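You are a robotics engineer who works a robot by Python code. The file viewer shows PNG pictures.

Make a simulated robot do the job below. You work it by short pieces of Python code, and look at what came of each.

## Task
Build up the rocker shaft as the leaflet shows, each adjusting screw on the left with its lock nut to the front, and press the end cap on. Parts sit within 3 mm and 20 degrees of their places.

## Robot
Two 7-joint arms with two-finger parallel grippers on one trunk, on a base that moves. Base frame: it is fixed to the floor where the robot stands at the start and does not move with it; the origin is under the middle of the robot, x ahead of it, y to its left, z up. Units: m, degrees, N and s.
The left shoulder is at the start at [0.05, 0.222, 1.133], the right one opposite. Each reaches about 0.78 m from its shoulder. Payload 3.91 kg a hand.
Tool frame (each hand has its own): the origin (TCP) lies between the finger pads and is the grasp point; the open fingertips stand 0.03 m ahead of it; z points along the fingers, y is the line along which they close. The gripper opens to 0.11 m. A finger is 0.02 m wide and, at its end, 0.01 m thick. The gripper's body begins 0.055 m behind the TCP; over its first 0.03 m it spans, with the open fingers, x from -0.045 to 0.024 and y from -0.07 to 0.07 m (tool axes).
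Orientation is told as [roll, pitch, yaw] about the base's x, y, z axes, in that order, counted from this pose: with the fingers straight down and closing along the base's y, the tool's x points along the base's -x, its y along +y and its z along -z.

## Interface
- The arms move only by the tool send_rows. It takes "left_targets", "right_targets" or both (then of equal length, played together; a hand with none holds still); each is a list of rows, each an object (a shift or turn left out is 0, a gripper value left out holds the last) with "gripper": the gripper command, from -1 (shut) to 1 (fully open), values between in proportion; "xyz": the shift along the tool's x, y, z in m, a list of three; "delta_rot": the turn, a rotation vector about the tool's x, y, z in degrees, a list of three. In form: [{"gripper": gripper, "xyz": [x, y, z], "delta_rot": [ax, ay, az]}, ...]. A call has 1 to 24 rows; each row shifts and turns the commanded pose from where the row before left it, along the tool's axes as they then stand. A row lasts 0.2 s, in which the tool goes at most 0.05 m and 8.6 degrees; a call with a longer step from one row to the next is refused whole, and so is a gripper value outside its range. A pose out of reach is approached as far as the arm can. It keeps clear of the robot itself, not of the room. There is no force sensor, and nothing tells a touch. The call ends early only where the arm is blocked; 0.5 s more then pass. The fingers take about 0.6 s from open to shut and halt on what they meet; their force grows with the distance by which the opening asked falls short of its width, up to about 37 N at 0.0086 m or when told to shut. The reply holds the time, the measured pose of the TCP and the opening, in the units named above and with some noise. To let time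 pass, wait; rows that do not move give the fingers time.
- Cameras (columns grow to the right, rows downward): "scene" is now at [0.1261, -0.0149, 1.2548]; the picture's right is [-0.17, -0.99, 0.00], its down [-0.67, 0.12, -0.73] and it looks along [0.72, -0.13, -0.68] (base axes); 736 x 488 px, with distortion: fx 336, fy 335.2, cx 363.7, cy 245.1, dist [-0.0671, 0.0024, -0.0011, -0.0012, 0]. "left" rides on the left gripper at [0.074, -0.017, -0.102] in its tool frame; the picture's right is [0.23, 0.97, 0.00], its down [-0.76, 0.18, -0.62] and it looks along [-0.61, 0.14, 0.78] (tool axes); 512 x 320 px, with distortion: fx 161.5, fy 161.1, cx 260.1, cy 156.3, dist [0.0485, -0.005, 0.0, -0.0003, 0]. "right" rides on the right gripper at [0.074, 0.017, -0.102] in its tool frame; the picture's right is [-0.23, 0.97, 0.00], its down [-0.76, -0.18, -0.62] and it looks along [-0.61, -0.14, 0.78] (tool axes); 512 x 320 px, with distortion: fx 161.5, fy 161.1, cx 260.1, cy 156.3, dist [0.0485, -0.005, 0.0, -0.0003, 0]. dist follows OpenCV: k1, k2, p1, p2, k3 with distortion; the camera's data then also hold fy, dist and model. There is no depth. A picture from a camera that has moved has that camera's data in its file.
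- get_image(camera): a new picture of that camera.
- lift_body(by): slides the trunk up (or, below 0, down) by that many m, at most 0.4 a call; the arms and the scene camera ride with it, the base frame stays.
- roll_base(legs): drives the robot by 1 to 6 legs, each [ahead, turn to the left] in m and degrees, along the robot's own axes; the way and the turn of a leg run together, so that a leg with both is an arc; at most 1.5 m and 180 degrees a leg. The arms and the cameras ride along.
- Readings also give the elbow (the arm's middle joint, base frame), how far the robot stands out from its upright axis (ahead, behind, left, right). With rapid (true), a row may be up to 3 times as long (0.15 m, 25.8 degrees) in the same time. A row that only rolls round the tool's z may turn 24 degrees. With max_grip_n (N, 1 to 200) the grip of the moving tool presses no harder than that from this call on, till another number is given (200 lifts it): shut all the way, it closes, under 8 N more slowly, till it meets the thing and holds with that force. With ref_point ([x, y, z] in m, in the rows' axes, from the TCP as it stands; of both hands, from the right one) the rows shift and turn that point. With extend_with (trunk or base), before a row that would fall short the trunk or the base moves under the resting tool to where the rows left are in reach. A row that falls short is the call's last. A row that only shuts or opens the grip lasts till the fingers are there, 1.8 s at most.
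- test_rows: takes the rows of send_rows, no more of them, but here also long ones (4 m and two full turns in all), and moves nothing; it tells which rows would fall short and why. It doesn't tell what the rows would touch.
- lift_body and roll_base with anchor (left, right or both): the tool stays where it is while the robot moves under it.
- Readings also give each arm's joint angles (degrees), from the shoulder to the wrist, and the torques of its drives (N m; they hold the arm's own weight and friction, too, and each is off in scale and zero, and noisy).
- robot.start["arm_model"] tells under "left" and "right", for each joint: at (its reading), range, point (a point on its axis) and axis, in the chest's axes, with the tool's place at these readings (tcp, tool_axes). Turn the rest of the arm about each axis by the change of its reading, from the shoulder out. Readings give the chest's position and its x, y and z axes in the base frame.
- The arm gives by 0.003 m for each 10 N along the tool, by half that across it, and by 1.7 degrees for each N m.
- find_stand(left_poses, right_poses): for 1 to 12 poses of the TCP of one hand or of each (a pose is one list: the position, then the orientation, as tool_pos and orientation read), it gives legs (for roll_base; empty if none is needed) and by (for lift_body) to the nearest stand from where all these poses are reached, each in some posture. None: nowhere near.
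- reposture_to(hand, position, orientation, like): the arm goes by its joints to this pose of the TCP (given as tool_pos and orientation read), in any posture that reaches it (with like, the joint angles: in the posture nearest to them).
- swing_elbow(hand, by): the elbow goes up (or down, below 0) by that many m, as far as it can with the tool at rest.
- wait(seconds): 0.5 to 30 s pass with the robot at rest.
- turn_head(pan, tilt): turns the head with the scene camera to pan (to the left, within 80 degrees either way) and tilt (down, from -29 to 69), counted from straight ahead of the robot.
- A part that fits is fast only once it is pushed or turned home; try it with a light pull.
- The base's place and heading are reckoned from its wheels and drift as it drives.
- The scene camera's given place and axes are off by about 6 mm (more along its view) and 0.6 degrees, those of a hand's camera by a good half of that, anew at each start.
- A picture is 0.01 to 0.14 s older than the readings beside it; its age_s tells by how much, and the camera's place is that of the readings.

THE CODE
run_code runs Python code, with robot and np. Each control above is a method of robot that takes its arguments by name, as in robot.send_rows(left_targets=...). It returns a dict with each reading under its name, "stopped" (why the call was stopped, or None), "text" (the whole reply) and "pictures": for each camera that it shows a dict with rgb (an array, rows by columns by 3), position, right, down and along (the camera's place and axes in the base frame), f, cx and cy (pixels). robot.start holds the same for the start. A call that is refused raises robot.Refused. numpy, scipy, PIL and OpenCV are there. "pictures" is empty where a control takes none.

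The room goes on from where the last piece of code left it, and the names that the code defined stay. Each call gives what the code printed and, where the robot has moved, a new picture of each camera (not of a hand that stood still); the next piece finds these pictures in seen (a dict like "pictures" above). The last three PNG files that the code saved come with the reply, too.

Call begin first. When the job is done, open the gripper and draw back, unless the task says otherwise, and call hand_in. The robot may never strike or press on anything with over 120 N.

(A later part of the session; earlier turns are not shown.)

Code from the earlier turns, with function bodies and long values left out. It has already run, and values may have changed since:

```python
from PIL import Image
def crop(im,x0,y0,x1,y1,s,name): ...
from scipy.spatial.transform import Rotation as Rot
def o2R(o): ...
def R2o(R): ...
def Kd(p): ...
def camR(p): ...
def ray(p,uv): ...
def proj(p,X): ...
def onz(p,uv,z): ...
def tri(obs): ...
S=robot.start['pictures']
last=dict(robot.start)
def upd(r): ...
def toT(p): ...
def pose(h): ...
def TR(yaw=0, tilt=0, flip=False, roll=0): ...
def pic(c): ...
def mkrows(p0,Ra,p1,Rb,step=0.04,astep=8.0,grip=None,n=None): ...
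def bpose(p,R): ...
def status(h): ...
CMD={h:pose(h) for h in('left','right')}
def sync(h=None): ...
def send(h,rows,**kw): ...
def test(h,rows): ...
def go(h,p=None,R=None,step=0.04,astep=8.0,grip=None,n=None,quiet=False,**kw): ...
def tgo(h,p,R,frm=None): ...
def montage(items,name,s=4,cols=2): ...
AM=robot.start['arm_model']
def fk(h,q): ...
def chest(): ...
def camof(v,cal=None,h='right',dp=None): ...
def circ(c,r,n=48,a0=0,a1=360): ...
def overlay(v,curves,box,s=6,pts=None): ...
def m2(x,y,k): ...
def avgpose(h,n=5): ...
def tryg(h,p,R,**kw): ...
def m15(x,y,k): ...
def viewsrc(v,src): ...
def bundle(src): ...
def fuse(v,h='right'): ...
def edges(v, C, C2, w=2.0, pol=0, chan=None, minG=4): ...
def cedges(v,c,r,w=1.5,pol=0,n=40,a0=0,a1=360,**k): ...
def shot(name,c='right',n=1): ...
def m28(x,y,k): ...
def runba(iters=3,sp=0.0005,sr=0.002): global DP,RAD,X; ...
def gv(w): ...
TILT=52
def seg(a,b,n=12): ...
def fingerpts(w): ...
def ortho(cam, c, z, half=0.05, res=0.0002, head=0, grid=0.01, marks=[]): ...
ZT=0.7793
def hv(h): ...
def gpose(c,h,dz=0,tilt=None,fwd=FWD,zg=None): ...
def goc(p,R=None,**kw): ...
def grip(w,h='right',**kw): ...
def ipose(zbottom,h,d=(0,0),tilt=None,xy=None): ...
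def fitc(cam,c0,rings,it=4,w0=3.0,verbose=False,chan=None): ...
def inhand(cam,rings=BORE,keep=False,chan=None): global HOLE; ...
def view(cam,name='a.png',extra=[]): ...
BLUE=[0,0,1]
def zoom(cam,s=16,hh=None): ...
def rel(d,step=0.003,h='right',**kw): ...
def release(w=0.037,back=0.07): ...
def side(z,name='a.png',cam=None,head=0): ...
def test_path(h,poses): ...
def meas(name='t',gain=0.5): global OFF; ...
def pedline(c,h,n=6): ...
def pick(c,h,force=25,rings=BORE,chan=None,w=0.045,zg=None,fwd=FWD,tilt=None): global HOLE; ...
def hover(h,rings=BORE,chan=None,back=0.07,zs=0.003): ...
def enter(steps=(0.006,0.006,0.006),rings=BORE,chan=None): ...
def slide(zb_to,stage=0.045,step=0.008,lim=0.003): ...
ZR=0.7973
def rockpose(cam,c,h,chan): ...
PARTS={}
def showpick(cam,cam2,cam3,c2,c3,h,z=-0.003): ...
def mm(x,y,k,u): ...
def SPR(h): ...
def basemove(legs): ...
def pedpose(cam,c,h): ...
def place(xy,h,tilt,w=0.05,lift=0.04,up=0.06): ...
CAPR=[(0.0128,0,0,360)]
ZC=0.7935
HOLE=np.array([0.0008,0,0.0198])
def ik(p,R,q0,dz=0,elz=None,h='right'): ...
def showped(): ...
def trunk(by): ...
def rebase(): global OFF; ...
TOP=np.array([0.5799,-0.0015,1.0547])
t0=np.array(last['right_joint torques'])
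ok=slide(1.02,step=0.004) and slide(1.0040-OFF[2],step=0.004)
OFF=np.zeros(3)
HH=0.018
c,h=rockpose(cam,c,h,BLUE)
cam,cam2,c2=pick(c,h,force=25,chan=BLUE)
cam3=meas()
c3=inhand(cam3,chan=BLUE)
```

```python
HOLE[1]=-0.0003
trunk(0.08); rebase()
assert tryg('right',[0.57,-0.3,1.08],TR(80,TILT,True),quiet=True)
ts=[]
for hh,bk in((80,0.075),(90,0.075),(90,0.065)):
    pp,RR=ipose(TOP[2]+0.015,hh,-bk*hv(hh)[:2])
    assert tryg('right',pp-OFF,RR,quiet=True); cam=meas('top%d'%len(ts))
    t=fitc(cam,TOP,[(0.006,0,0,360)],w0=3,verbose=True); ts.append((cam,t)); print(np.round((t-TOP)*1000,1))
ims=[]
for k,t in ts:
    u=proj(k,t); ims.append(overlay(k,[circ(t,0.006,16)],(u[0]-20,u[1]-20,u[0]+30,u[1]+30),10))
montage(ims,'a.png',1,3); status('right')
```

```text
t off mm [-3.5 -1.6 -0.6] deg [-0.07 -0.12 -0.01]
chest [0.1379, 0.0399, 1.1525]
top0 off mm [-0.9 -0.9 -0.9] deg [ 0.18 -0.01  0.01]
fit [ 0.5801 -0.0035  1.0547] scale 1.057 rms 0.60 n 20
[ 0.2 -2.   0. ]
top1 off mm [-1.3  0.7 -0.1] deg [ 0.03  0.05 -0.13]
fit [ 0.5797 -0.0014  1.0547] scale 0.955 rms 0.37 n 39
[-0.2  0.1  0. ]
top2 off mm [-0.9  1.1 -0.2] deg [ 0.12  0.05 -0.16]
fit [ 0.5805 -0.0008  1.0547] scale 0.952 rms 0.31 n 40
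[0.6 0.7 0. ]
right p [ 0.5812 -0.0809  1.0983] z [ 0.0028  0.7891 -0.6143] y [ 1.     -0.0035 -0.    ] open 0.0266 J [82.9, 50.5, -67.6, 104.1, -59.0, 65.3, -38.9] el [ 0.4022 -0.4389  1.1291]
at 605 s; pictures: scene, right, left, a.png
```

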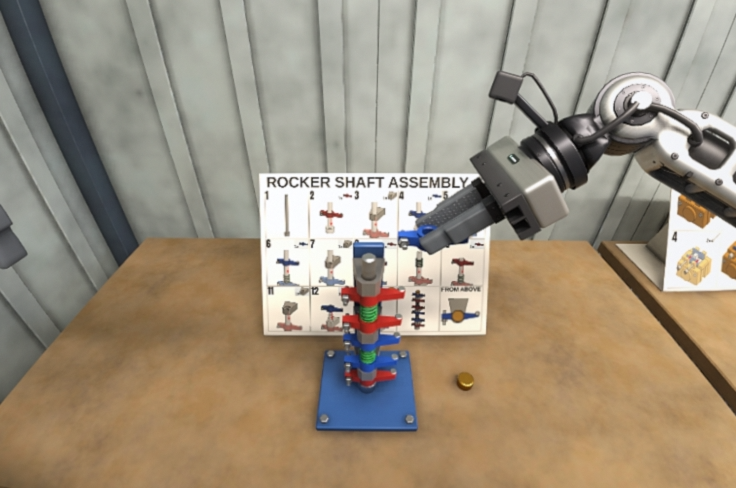

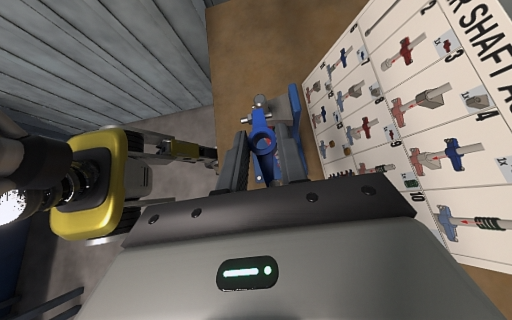

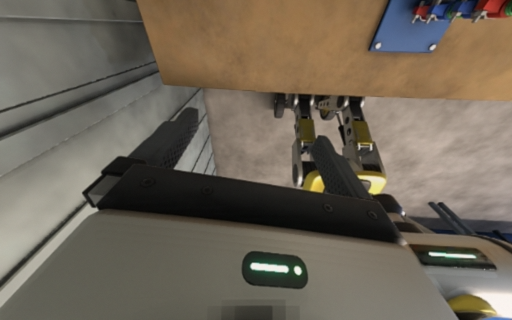

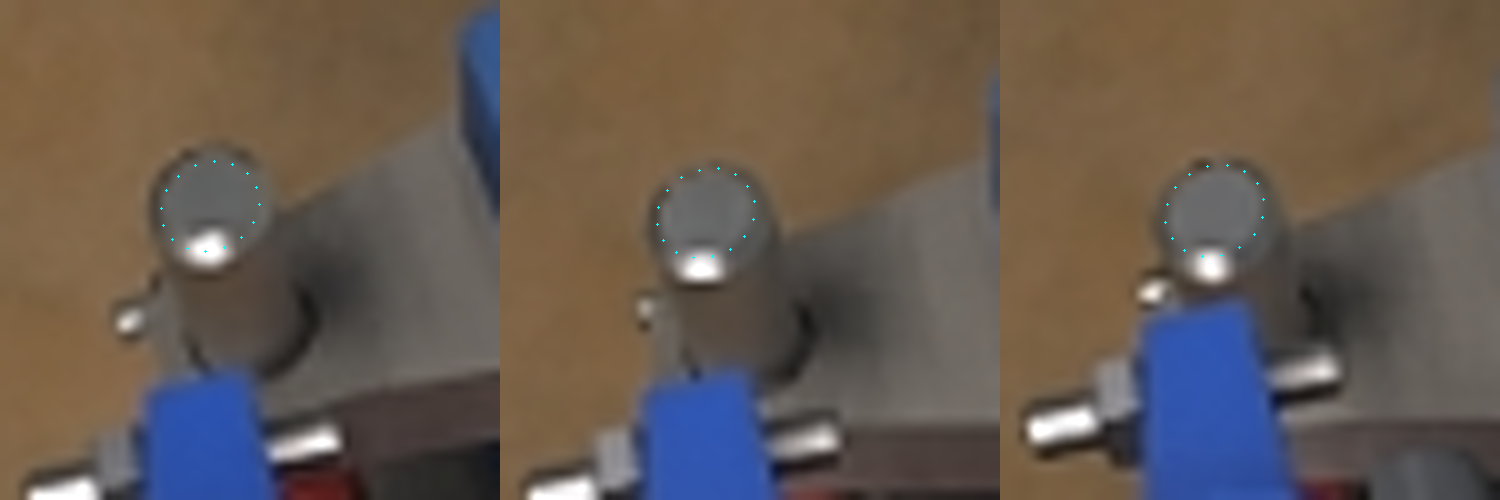

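```python
TOP=np.array([0.5803,-0.0015,1.0547]); OFF=np.array([-0.001,0.0005,-0.0003])
goc(*ipose(TOP[2]+0.010,90),step=0.02); cam=meas(gain=0.3); inhand(cam,chan=BLUE)
goc(*ipose(TOP[2]+0.003,90),step=0.005); cam=meas(gain=0.3); inhand(cam,chan=BLUE)
montage(zoom(cam),'a.png',1); print(last['right_joint torques'])
```

```text
t off mm [ 1.7 -0.5  2. ] deg [ 0.07  0.06 -0.16]
hole [ 0.583  -0.0025  1.0851] rel. shaft mm [ 2.7 -1.  30.4] seen shift mm [-0.7  0.3  0. ]
t off mm [1.1 0.  1. ] deg [ 0.1   0.13 -0.14]
hole [ 0.5816 -0.0017  1.0763] rel. shaft mm [ 1.3 -0.2 21.6] seen shift mm [-0.4  0.1  0. ]
[13.08, -0.35, 6.61, 0.13, 0.36, -0.76, 0.04]
at 608 s; pictures: scene, right, a.png
```

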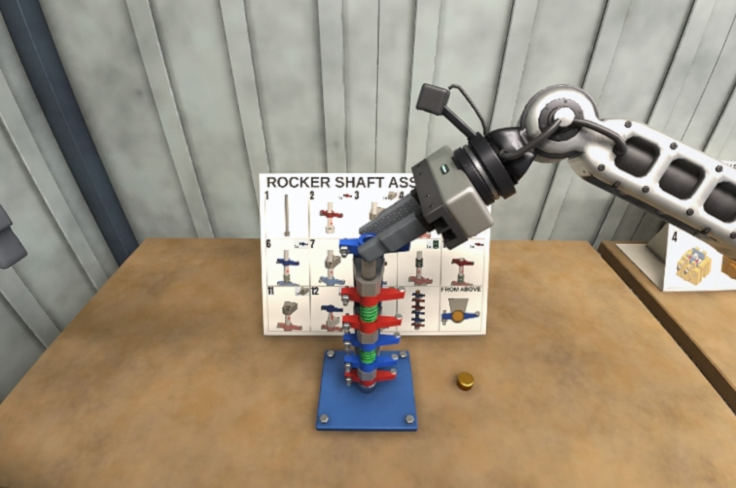

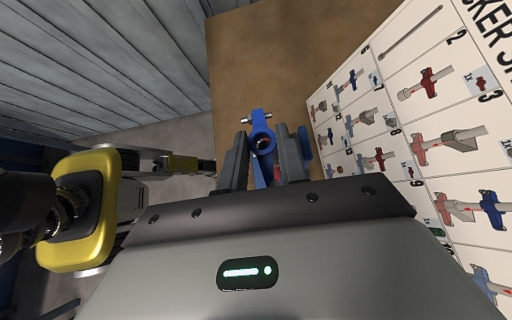

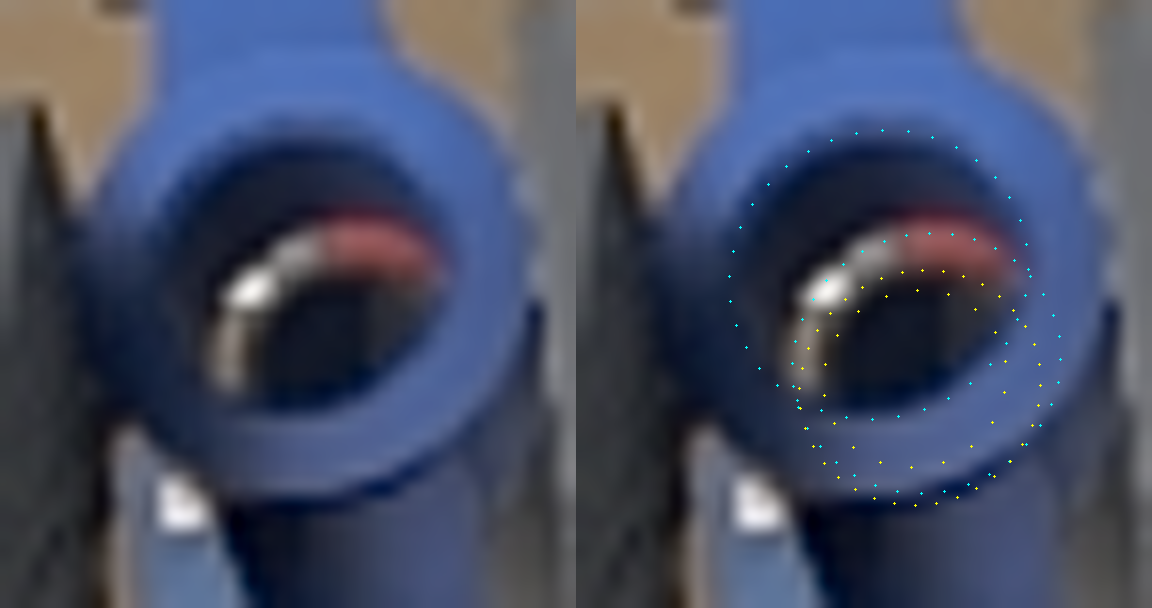

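```python
rel([-0.0005,0.0001,0]); cam=meas(gain=0.3); t0=np.array(last['right_joint torques']); ims=[zoom(cam,10)[0]]
for i in range(6):
    rel([0,0,-0.003],0.0015); cam=meas(gain=0.2); inhand(cam,chan=BLUE); t=np.array(last['right_joint torques']); print('   dtq',t-t0); ims.append(zoom(cam,10)[0])
    if t[0]-t0[0]<-2.5: print('HALT'); break
montage(ims,'a.png',1,4)
```

```text
t off mm [-0.2  0.5  0.6] deg [ 0.08  0.08 -0.13]
t off mm [-0.6 -0.2  0.9] deg [ 0.08  0.16 -0.14]
hole [ 0.5794 -0.0018  1.0732] rel. shaft mm [-0.9 -0.3 18.5] seen shift mm [-0.3 -0.   0. ]
   dtq [ 0.2  -0.53  0.09  0.15  0.   -0.01  0.01]
t off mm [-0.2  0.   0.2] deg [ 0.06  0.17 -0.16]
hole [ 0.5798 -0.0016  1.0695] rel. shaft mm [-0.5 -0.1 14.8] seen shift mm [-0.5 -0.1  0. ]
   dtq [ 0.34 -0.18  0.1   0.16  0.    0.    0.  ]
t off mm [0.5 0.7 0.8] deg [ 0.09  0.13 -0.16]
hole [ 0.5805 -0.0009  1.0671] rel. shaft mm [ 0.2  0.6 12.4] seen shift mm [-0.2 -0.3  0. ]
   dtq [ 0.22 -0.29  0.08  0.19  0.   -0.01  0.  ]
t off mm [1.  0.1 1.3] deg [ 0.16  0.08 -0.17]
hole [ 0.581  -0.0014  1.0646] rel. shaft mm [0.7 0.1 9.9] seen shift mm [-0.2 -0.3  0. ]
   dtq [-0.27  0.52 -0.45  0.4  -0.02  0.43  0.01]
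t off mm [0.  1.3 0.3] deg [ 0.04  0.   -0.24]
hole [ 0.5801 -0.0003  1.0606] rel. shaft mm [-0.2  1.2  5.9] seen shift mm [-0.2 -0.3  0. ]
   dtq [-0.42 -0.06 -0.52  1.    0.19  0.49  0.02]
t off mm [-0.5 -0.   0.1] deg [ 0.17 -0.04 -0.27]
hole [ 0.5796 -0.0016  1.0574] rel. shaft mm [-0.7 -0.1  2.7] seen shift mm [-0.6 -0.1  0. ]
   dtq [-0.67  0.35 -0.64  0.75  0.11  0.66  0.02]
at 616 s; pictures: scene, right, a.png
```

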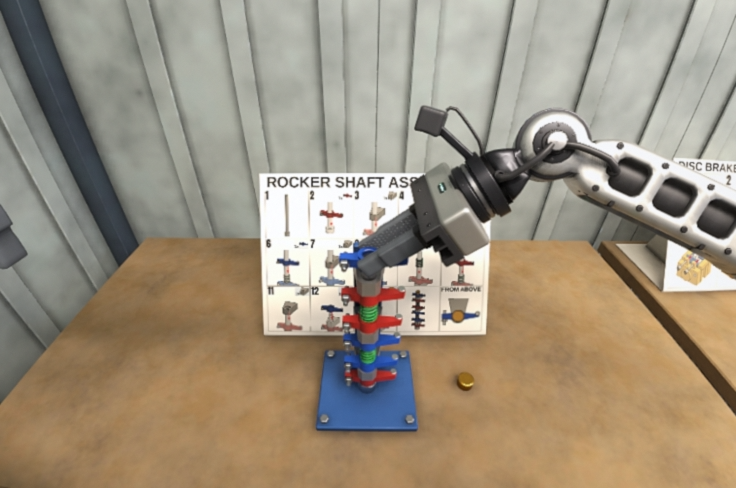

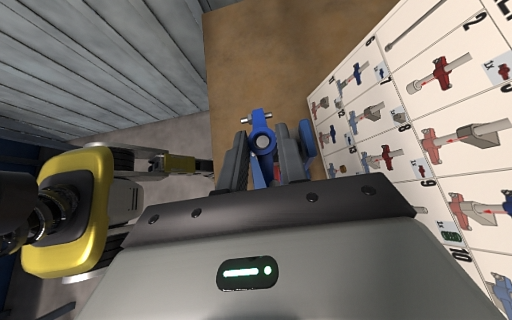

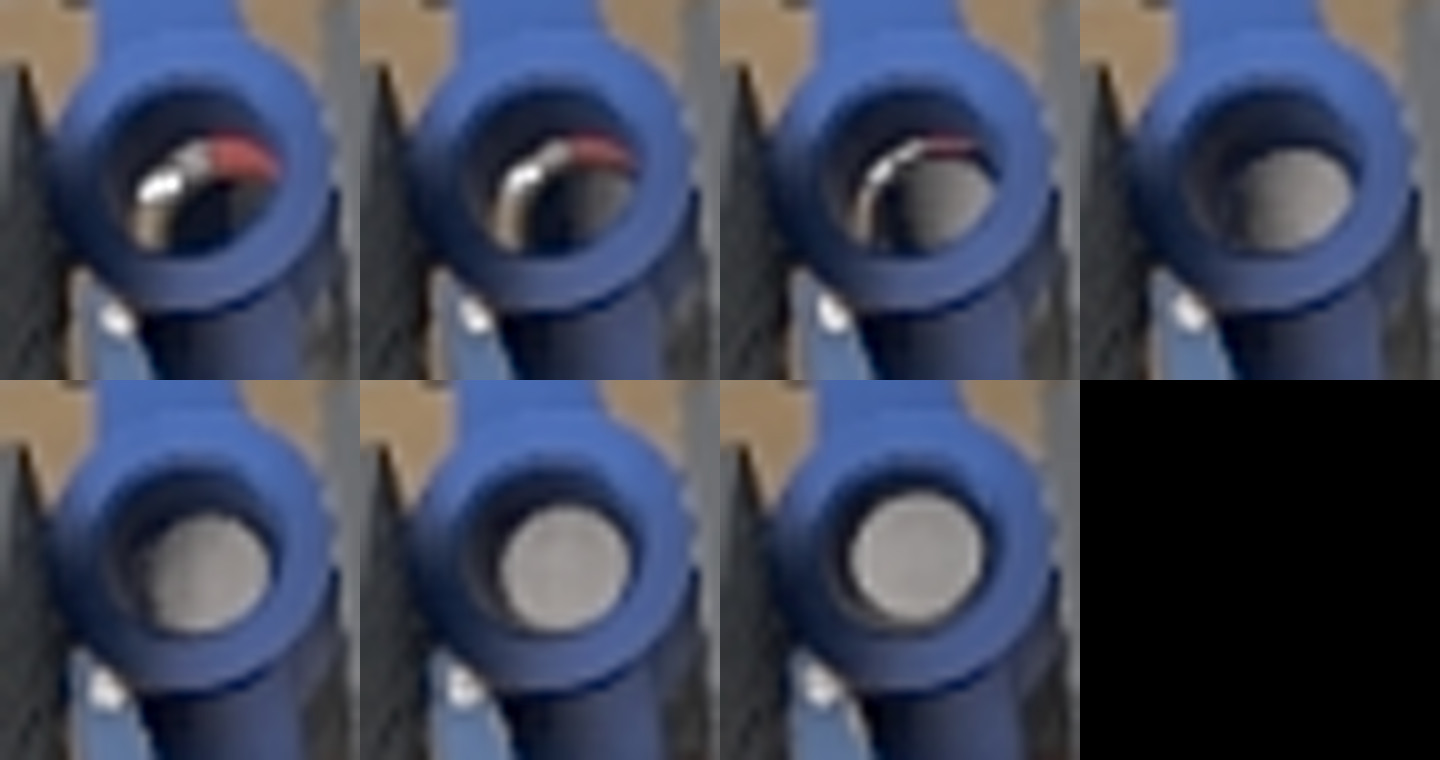

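```python
rel([0.0004,0.0002,0]); ok=slide(1.028,step=0.003); t0=np.array(last['right_joint torques'])
for i in range(6):
    rel([0,0,-0.0012],0.0012); cam=meas(gain=0.1); t=np.array(last['right_joint torques']); p,R=CMD['right']; print('   zb %.4f'%((p+OFF+R@HOLE)[2]-HH),'dtq',t-t0)
    if t[0]-t0[0]<-1.3: break
release(0.037); cam=meas('put11',0.3); side(1.039,cam=cam)
```

```text
t off mm [-0.6  0.8  0.4] deg [ 0.11  0.14 -0.11]
   zb 1.0280 tq [12.39, 0.97, 6.14, 0.53, 0.27, -0.32, 0.03] open 0.0266
t off mm [-0.6  0.8  1.3] deg [ 0.12  0.13 -0.11]
   zb 1.0274 dtq [-0.38  0.41 -0.07 -0.11 -0.05  0.03  0.  ]
t off mm [-0.1  0.4  0.8] deg [ 0.03  0.12 -0.16]
   zb 1.0262 dtq [ 0.46 -0.58  0.38  0.18  0.12 -0.42  0.  ]
t off mm [ 0.3  0.1 -0.6] deg [ 0.12  0.14 -0.2 ]
   zb 1.0249 dtq [ 0.3  -0.51  0.45  0.18  0.1  -0.42  0.  ]
t off mm [-0.2  0.2  0.2] deg [ 0.07  0.15 -0.15]
   zb 1.0237 dtq [ 0.36 -0.66  0.34  0.28  0.09 -0.41  0.  ]
t off mm [-0.   0.2  1.3] deg [ 0.11  0.14 -0.09]
   zb 1.0225 dtq [-0.3   0.2   0.15 -0.42 -0.16 -0.25  0.01]
t off mm [-0.3 -0.1  2.8] deg [ 0.17  0.08 -0.19]
   zb 1.0216 dtq [-1.72  0.02 -1.7  -0.02 -0.34  0.22 -0.02]
opening 0.0375
put11 off mm [-1.2  1.7 -1. ] deg [-0.23  0.09 -0.16]
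at 628 s; pictures: scene, right, b.png, a.png
```

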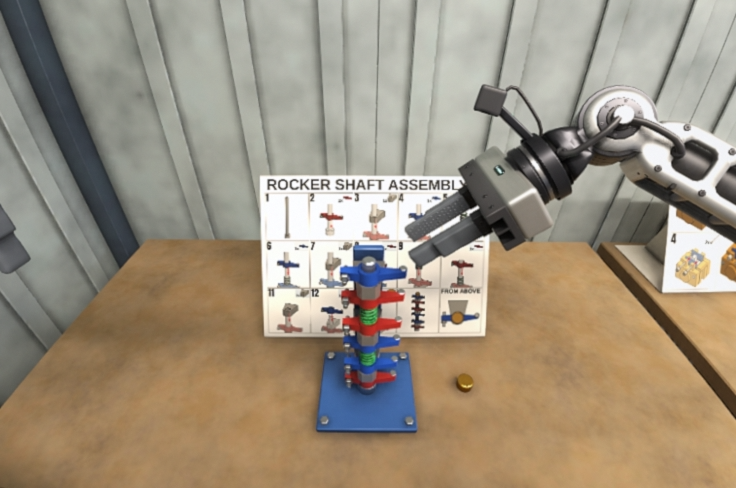

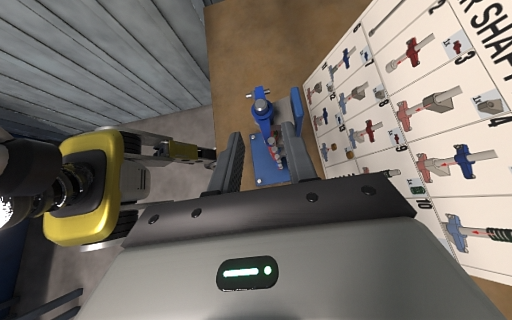

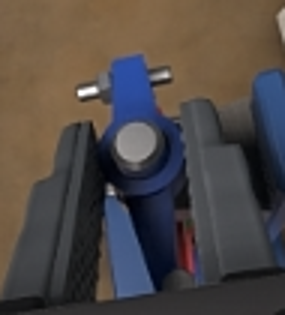

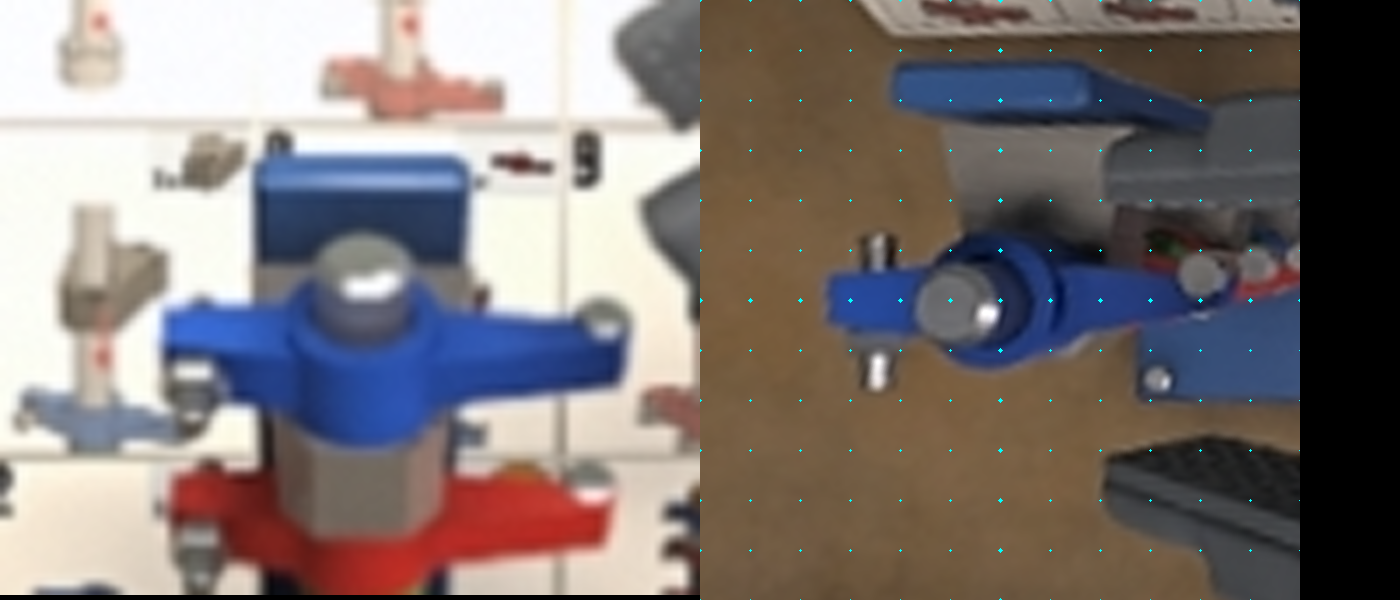

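```python
cc=PARTS['cap'][0]+[0.002,0,0]; HH=ZC-ZT; h=20; kwc=dict(tilt=0,fwd=0.0,zg=0.8130)
print(test_path('right',[([0.56,-0.2,1.08],TR(70,25,True)),gpose(cc,h,0.07,**kwc),gpose(cc,h,**kwc),gpose(cc,h,0.3,**kwc),([0.58,-0.1,1.11],TR(90,0,True)),([0.58,0,1.11],TR(90,0,True)),([0.58,0,1.06],TR(90,0,True))]))
assert tryg('right',[0.56,-0.2,1.08],TR(70,25,True),quiet=True,grip=gv(0.045))
assert tryg('right',*gpose(cc,h,0.15,**kwc),quiet=True)
assert tryg('right',*gpose(cc,h,0.04,**kwc),quiet=True)
cam=meas(); cc=fitc(cam,cc,CAPR,verbose=True); status('right')
u=proj(cam,cc); Image.fromarray(overlay(cam,[circ(cc,0.0128,24),circ(np.r_[cc[:2],ZT],0.0128,24)],(u[0]-40,u[1]-35,u[0]+40,u[1]+45),9)).save('a.png')
```

```text
every row is in reach
t off mm [-1.7  1.9 -1.6] deg [-0.01 -0.13  0.23]
fit [ 0.59   -0.1639  0.7935] scale 0.986 rms 0.21 n 20
right p [ 0.5897 -0.1619  0.8519] z [ 0.0022 -0.001  -1.    ] y [ 0.3469 -0.9379  0.0017] open 0.0455 J [79.4, 39.7, -96.3, 98.1, -100.2, 78.2, 40.1] el [ 0.4333 -0.398   1.1043]
at 633 s; pictures: scene, right, a.png
```

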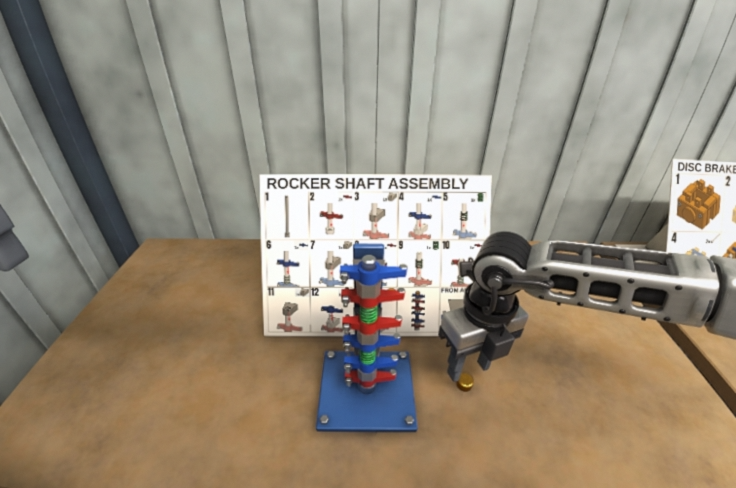

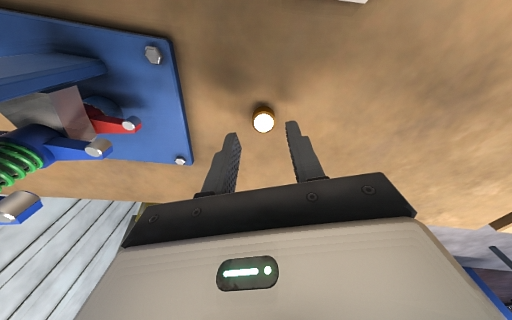

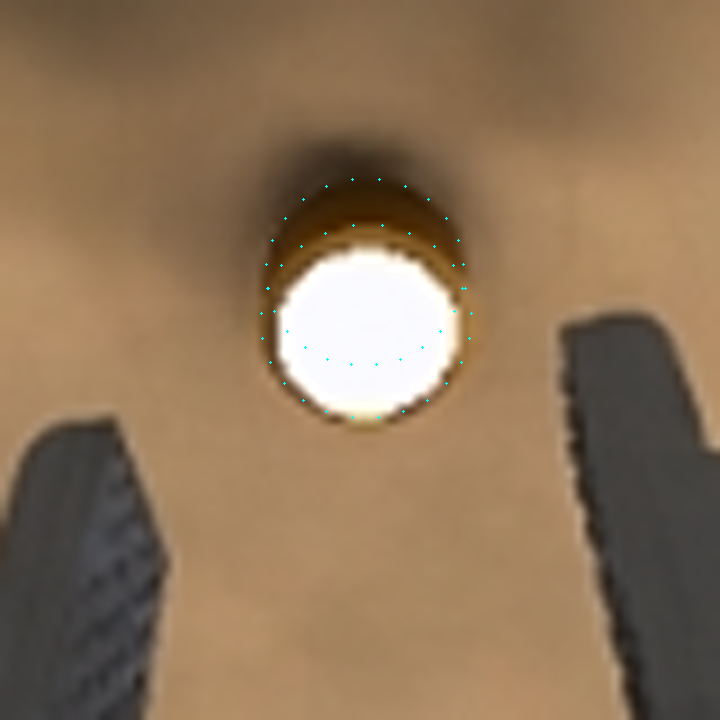

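```python
CAPT=[(0.0110,0,0,360)]; cc=np.r_[cc[:2],0.7955]; HH=0.0162
cc=fitc(cam,cc,CAPT,verbose=True)
cam,cam2,c2=pick(cc,h,force=37,rings=CAPT,w=0.045,**kwc)
rel([0,0,0.04],0.012); cam3=meas(); c3=inhand(cam3,CAPT); status('right')
u=proj(cam2,c2)
def capc(q): return [circ(q,0.011,24),circ(q-[0,0,0.002],0.0128,24),circ(q-[0,0,HH],0.0128,24)]
montage([overlay(k,capc(q),(u[0]-30,u[1]-35,u[0]+30,u[1]+25),10) for k,q in((cam2,c2),(cam3,c3))],'a.png',1,2)
```

```text
fit [ 0.5896 -0.164   0.7955] scale 0.995 rms 0.16 n 41
t off mm [ 0.2  1.4 -1.7] deg [ 0.01 -0.1   0.15]
fit [ 0.5907 -0.1633  0.7955] scale 0.986 rms 0.20 n 41
t off mm [-0.5  2.1 -2.1] deg [-0.   -0.16  0.16]
fit [ 0.5903 -0.1629  0.7955] scale 0.988 rms 0.16 n 41
pre off mm [ 0.5  1.1 -1.2] deg [ 0.03 -0.09  0.27]
fit [ 0.5907 -0.1637  0.7955] scale 0.988 rms 0.16 n 41
opening 0.0247
held off mm [ 0.5  1.1 -1.2] deg [ 0.03 -0.09  0.27]
fit [ 0.5906 -0.1635  0.7955] scale 0.993 rms 0.21 n 41
HOLE [-0.0007 -0.0002  0.0179]
t off mm [-0.2  0.2  0.5] deg [-0.04 -0.09  0.2 ]
hole [ 0.5899 -0.1644  0.8372] rel. shaft mm [   9.6 -162.9 -217.5] seen shift mm [-0. -0.  0.]
right p [ 0.5916 -0.1632  0.8556] z [ 0.0022 -0.001  -1.    ] y [ 0.3469 -0.9379  0.0017] open 0.0247 J [79.3, 40.2, -95.5, 98.3, -100.1, 78.9, 39.6] el [ 0.4327 -0.3973  1.1049]
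at 640 s; pictures: scene, right, a.png
```

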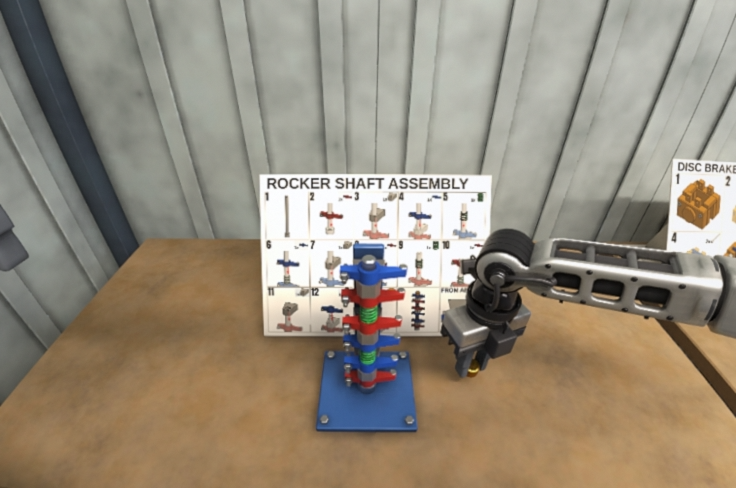

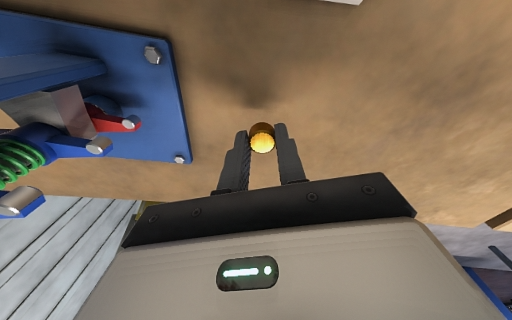

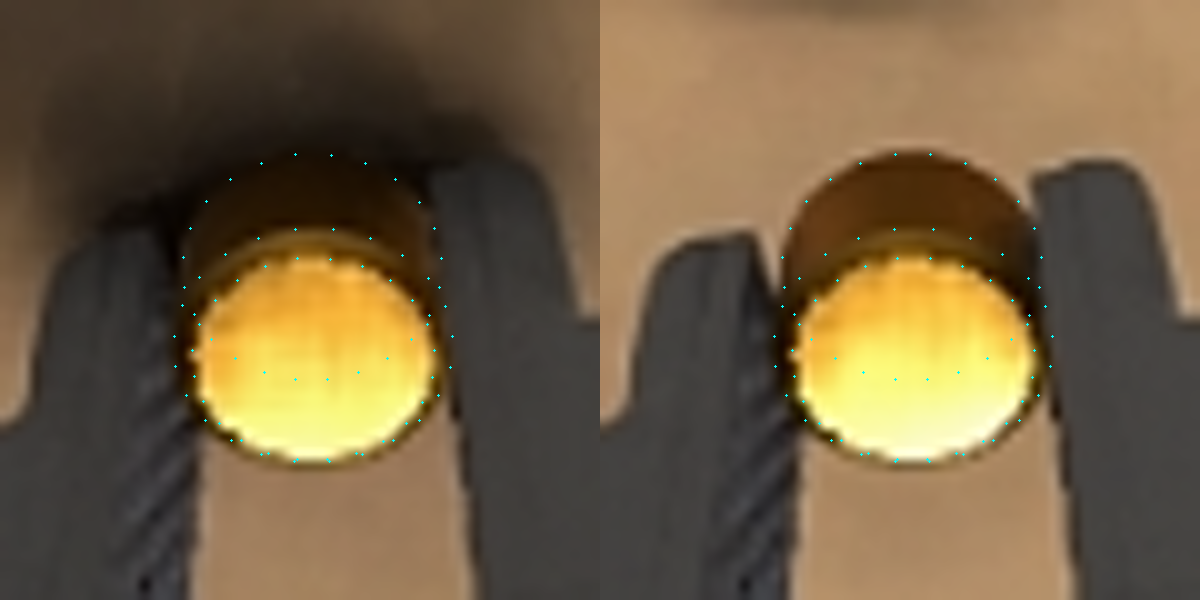

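```python
p,R=CMD['right']
assert tryg('right',np.r_[p[:2],1.11],R,quiet=True)
ts=[]
for d in((0,-0.03),(0,-0.02),(0,-0.014)):
    pp,RR=ipose(TOP[2]+0.012,90,d,tilt=0); assert tryg('right',pp-OFF,RR,quiet=True); cam=meas('top%d'%len(ts)); inhand(cam,CAPT)
    t=fitc(cam,TOP,[(0.006,0,0,360)],w0=2,verbose=True); ts.append((cam,t)); print(np.round((t-TOP)*1000,1))
ims=[]
for k,t in ts:
    u=proj(k,t); ims.append(overlay(k,[circ(t,0.006,16),circ(t-[0,0,0.002],0.008,16),circ(np.r_[t[:2],1.0415],0.0133,24)],(u[0]-25,u[1]-28,u[0]+25,u[1]+30),10))
montage(ims,'a.png',1,3); status('right')
```

```text
top0 off mm [-0.2 -0.2 -0.4] deg [ 0.29  0.18 -0.04]
hole [ 0.58   -0.0324  1.0829] rel. shaft mm [ -0.3 -30.9  28.2] seen shift mm [0.  0.1 0. ]
fit [ 0.5805 -0.0013  1.0547] scale 0.998 rms 0.11 n 41
[0.2 0.2 0. ]
top1 off mm [-0.1 -1.  -0.6] deg [ 0.21  0.1  -0.04]
hole [ 0.5802 -0.0227  1.0827] rel. shaft mm [ -0.1 -21.2  28. ] seen shift mm [0.  0.1 0. ]
fit [ 0.5812 -0.0018  1.0547] scale 1.053 rms 0.41 n 35
[ 0.9 -0.3  0. ]
top2 off mm [ 0.  -0.2  0.5] deg [ 0.24  0.12 -0.04]
hole [ 0.5803 -0.0153  1.0838] rel. shaft mm [  0.  -13.8  29.1] seen shift mm [-0.   0.1  0. ]
fit [ 0.5809 -0.0014  1.0547] scale 0.989 rms 0.23 n 35
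[0.6 0.1 0. ]
right p [ 0.5807 -0.0134  1.1021] z [-0.0017  0.0035 -1.    ] y [ 1.      0.     -0.0017] open 0.0247 J [105.5, 14.7, -84.1, 84.5, -75.5, 100.7, -17.6] el [ 0.4737 -0.2741  1.2328]
at 647 s; pictures: scene, right, a.png
```

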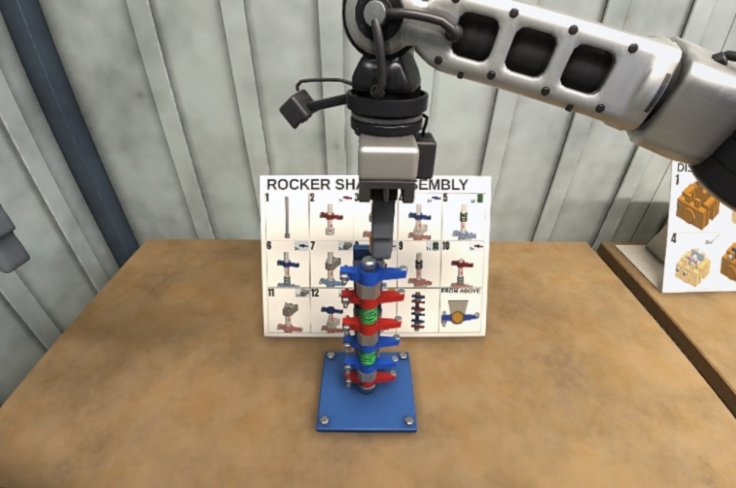

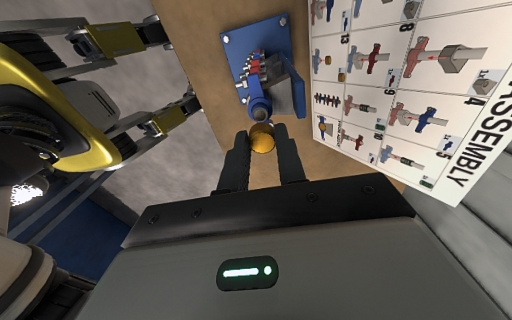

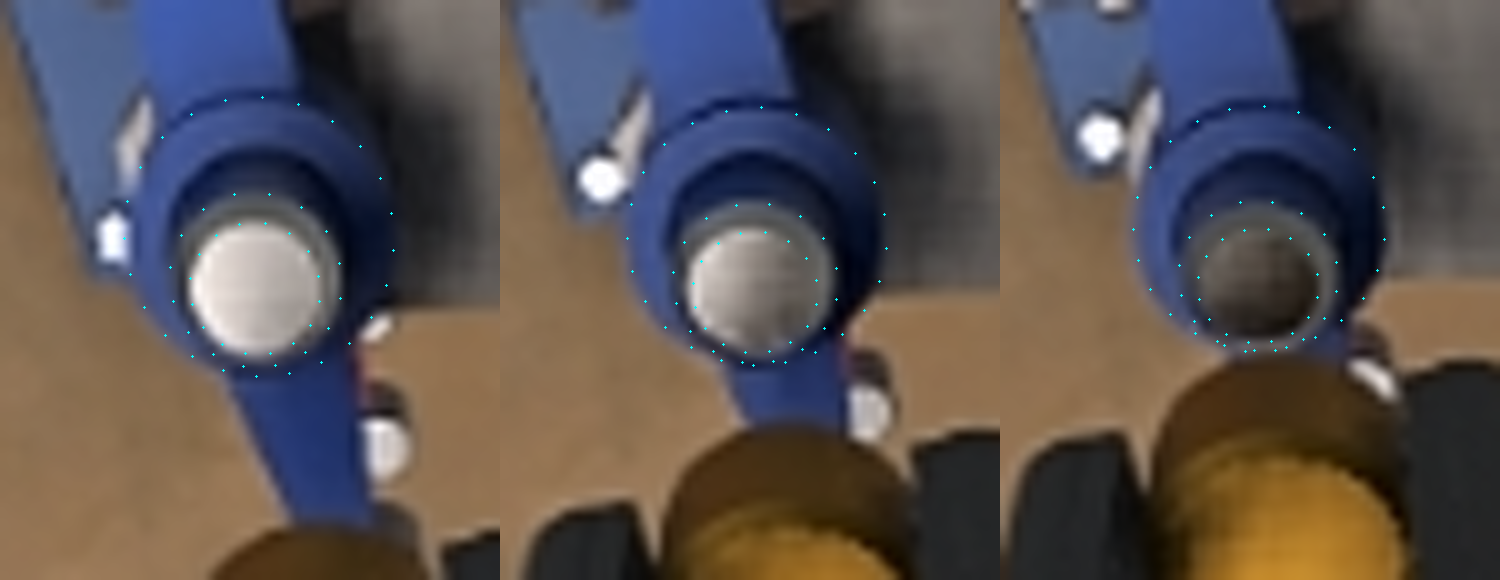

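```python
TOP=np.array([0.5807,-0.0015,1.0547])
def jac(q):
    m=AM['right'];T=np.eye(4);ax=[];pts=[]
    for i in range(7):
        a=np.array(m['axis'][i]);a=a/np.linalg.norm(a);pt=np.array(m['point'][i])
        pts.append(T[:3,:3]@pt+T[:3,3]);ax.append(T[:3,:3]@a)
        Ri=Rot.from_rotvec(a*np.radians(q[i]-m['at'][i])).as_matrix()
        Ti=np.eye(4);Ti[:3,:3]=Ri;Ti[:3,3]=pt-Ri@pt;T=T@Ti
    tip=T[:3,:3]@(np.array(m['tcp'])+0.025*np.array(m['tool_axes'][2]))+T[:3,3]
    return np.array([np.cross(a,tip-p) for a,p in zip(ax,pts)])
def force(t0):
    W=np.array([1,1,1,1,2,2,2.]); J=jac(last['right_joint angles'])
    F=np.linalg.lstsq(J*W[:,None],-(np.array(last['right_joint torques'])-t0)*W,rcond=None)[0]
    return np.round(chest()[1]@F,1)
def capcheck(cam):
    pt,Rt=cam['tool']; c=pt+Rt@HOLE
    hb=fitc(cam,np.r_[TOP[:2],1.0415],[(0.0133,0,10,190)],w0=1.5)
    ct=fitc(cam,c,CAPT,w0=1.5)
    print('   cap-hub mm',np.round((c-hb)[:2]*1000,1),'cap-shaft',np.round((c-TOP)[:2]*1000,1),'cap bottom %.4f'%(c[2]-HH),'slip seen',np.round((ct-c)[:2]*1000,1))
    u=proj(cam,c); k=dict(cam); k['rgb']=(255*(cam['rgb']/255.)**0.7).astype(np.uint8)
    return overlay(k,[circ(c,0.011,24),circ(c-[0,0,HH],0.0128,24),circ(hb,0.0133,24)],(u[0]-22,u[1]-36,u[0]+22,u[1]+16),10)
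goc(*ipose(TOP[2]+0.010,90,tilt=0),step=0.007); cam=meas(gain=0.3); a=capcheck(cam)
goc(*ipose(TOP[2]+0.003,90,tilt=0),step=0.003); cam=meas(gain=0.3); b=capcheck(cam)
sc=pic('scene'); u=proj(sc,TOP)
montage([a,b,overlay(sc,[],(u[0]-22,u[1]-28,u[0]+26,u[1]+24),10)],'a.png',1,3); t0=np.array(last['right_joint torques']); print(t0)
```

```text
t off mm [ 0.3 -0.3  1.4] deg [ 0.31  0.17 -0.02]
   cap-hub mm [ 0.3 -1.7] cap-shaft [0.2 0. ] cap bottom 1.0661 slip seen [-0.   0.1]
t off mm [-0.9 -0.6  0.6] deg [ 0.26  0.2  -0.12]
   cap-hub mm [-0.2 -1.4] cap-shaft [-1.1 -0.2] cap bottom 1.0579 slip seen [-0.  0.]
[13.46  0.69  5.58 -1.09 -0.05  0.04  0.03]
at 650 s; pictures: scene, right, a.png
```

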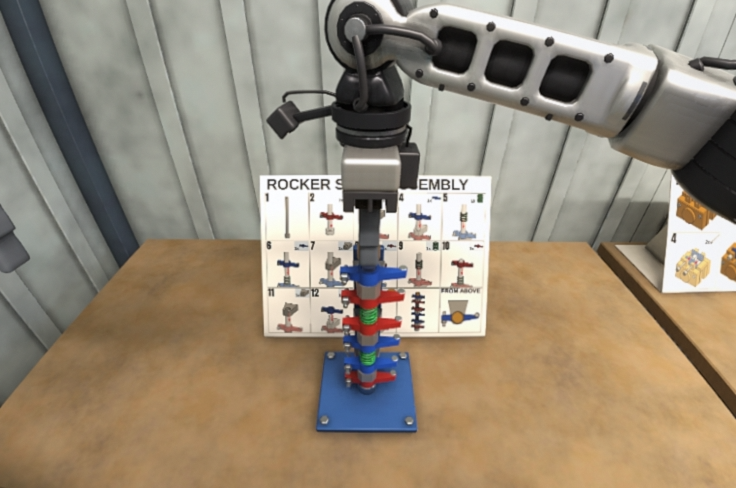

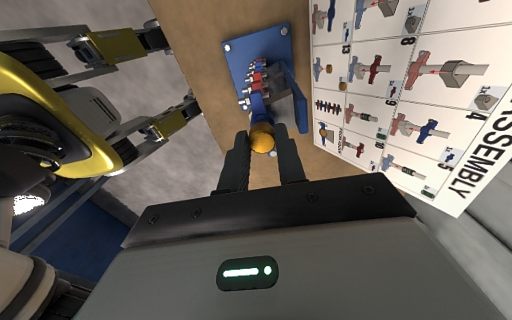

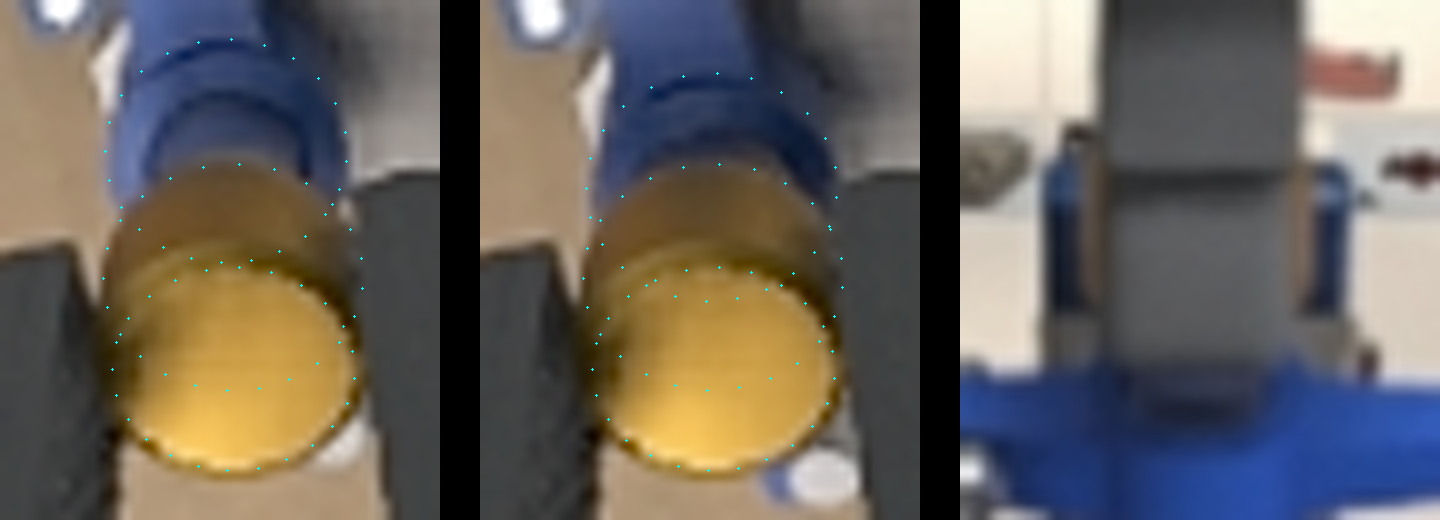

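```python
rel([0.0002,0.0002,0]); cam=meas(gain=0.2); t0=np.array(last['right_joint torques']); OFF0=OFF.copy(); ims=[]
def pushdown(n,d,fmax):
    for i in range(n):
        r=rel([0,0,-d],d); cam=meas(gain=0); F=force(t0); p,R=CMD['right']
        print('   commanded bottom %.4f'%((p+OFF0+R@HOLE)[2]-HH),'F',F,'open',last['right_opening']); ims.append(capcheck(cam))
        if r['stopped'] or np.linalg.norm(F)>fmax: print('limit'); break
    return cam
cam=pushdown(10,0.0015,15)
montage(ims[-8:],'a.png',0.8,4)
```

```text
t off mm [-1.2 -0.7  0.7] deg [ 0.26  0.2  -0.11]
t off mm [-1.9  0.4 -0.1] deg [ 0.33  0.19 -0.07]
   commanded bottom 1.0563 F [-0.2  0.4 -0.2] open 0.0247
   cap-hub mm [-0.3  0.4] cap-shaft [-1.8  1. ] cap bottom 1.0557 slip seen [-0.   0.1]
t off mm [-1.   0.9  0.1] deg [ 0.26  0.2  -0.09]
   commanded bottom 1.0548 F [-0.  -0.  -0.2] open 0.0247
   cap-hub mm [ 0.  -0.1] cap-shaft [-0.9  1.5] cap bottom 1.0544 slip seen [-0.   0.1]
t off mm [ 0.4  0.2 -0.9] deg [ 0.28  0.19 -0.11]
   commanded bottom 1.0533 F [ 0.   0.1 -0.2] open 0.0247
   cap-hub mm [ 0.8 -1.1] cap-shaft [0.5 0.8] cap bottom 1.0519 slip seen [-0.  0.]
t off mm [-0.5  0.4  0.6] deg [ 0.24  0.11 -0.12]
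   commanded bottom 1.0518 F [ 1.  -0.8  0.6] open 0.0247
   cap-hub mm [-0.6 -1.1] cap-shaft [-0.4  1. ] cap bottom 1.0519 slip seen [-0.   0.1]
t off mm [-0.4  0.  -1.3] deg [ 0.22  0.19 -0.03]
   commanded bottom 1.0503 F [ 0.3 -0.4 -0.4] open 0.0247
   cap-hub mm [-0.1 -0.2] cap-shaft [-0.3  0.6] cap bottom 1.0485 slip seen [-0.  0.]
t off mm [-0.3  0.6 -0.8] deg [ 0.16  0.17 -0.1 ]
   commanded bottom 1.0488 F [ 0.3 -2.8  1.2] open 0.0247
   cap-hub mm [1. 3.] cap-shaft [-0.2  1.2] cap bottom 1.0474 slip seen [-0.  0.]
t off mm [-0.  -0.6 -1.4] deg [ 0.27  0.33 -0.07]
   commanded bottom 1.0473 F [-1.9 -0.5  0.3] open 0.0247
   cap-hub mm [ 1.4 -1.7] cap-shaft [ 0. -0.] cap bottom 1.0454 slip seen [-0.1  0.1]
t off mm [-0.3  0.2 -0.9] deg [ 0.27  0.17 -0.11]
   commanded bottom 1.0458 F [-0.1  0.1 -0. ] open 0.0247
   cap-hub mm [1.  1.9] cap-shaft [-0.2  0.8] cap bottom 1.0444 slip seen [0. 0.]
t off mm [-1.1 -0.2 -1.5] deg [ 0.29  0.23 -0.1 ]
   commanded bottom 1.0443 F [-0.1  0.3 -0.1] open 0.0247
   cap-hub mm [0.9 0.4] cap-shaft [-1.   0.4] cap bottom 1.0423 slip seen [0. 0.]
t off mm [-0.4 -0.9 -1.6] deg [ 0.28  0.18 -0.11]
   commanded bottom 1.0428 F [-0.2  0.2 -0.1] open 0.0247
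   cap-hub mm [ 0.8 -0.2] cap-shaft [-0.3 -0.4] cap bottom 1.0407 slip seen [-0.  0.]
at 662 s; pictures: scene, right, a.png
```

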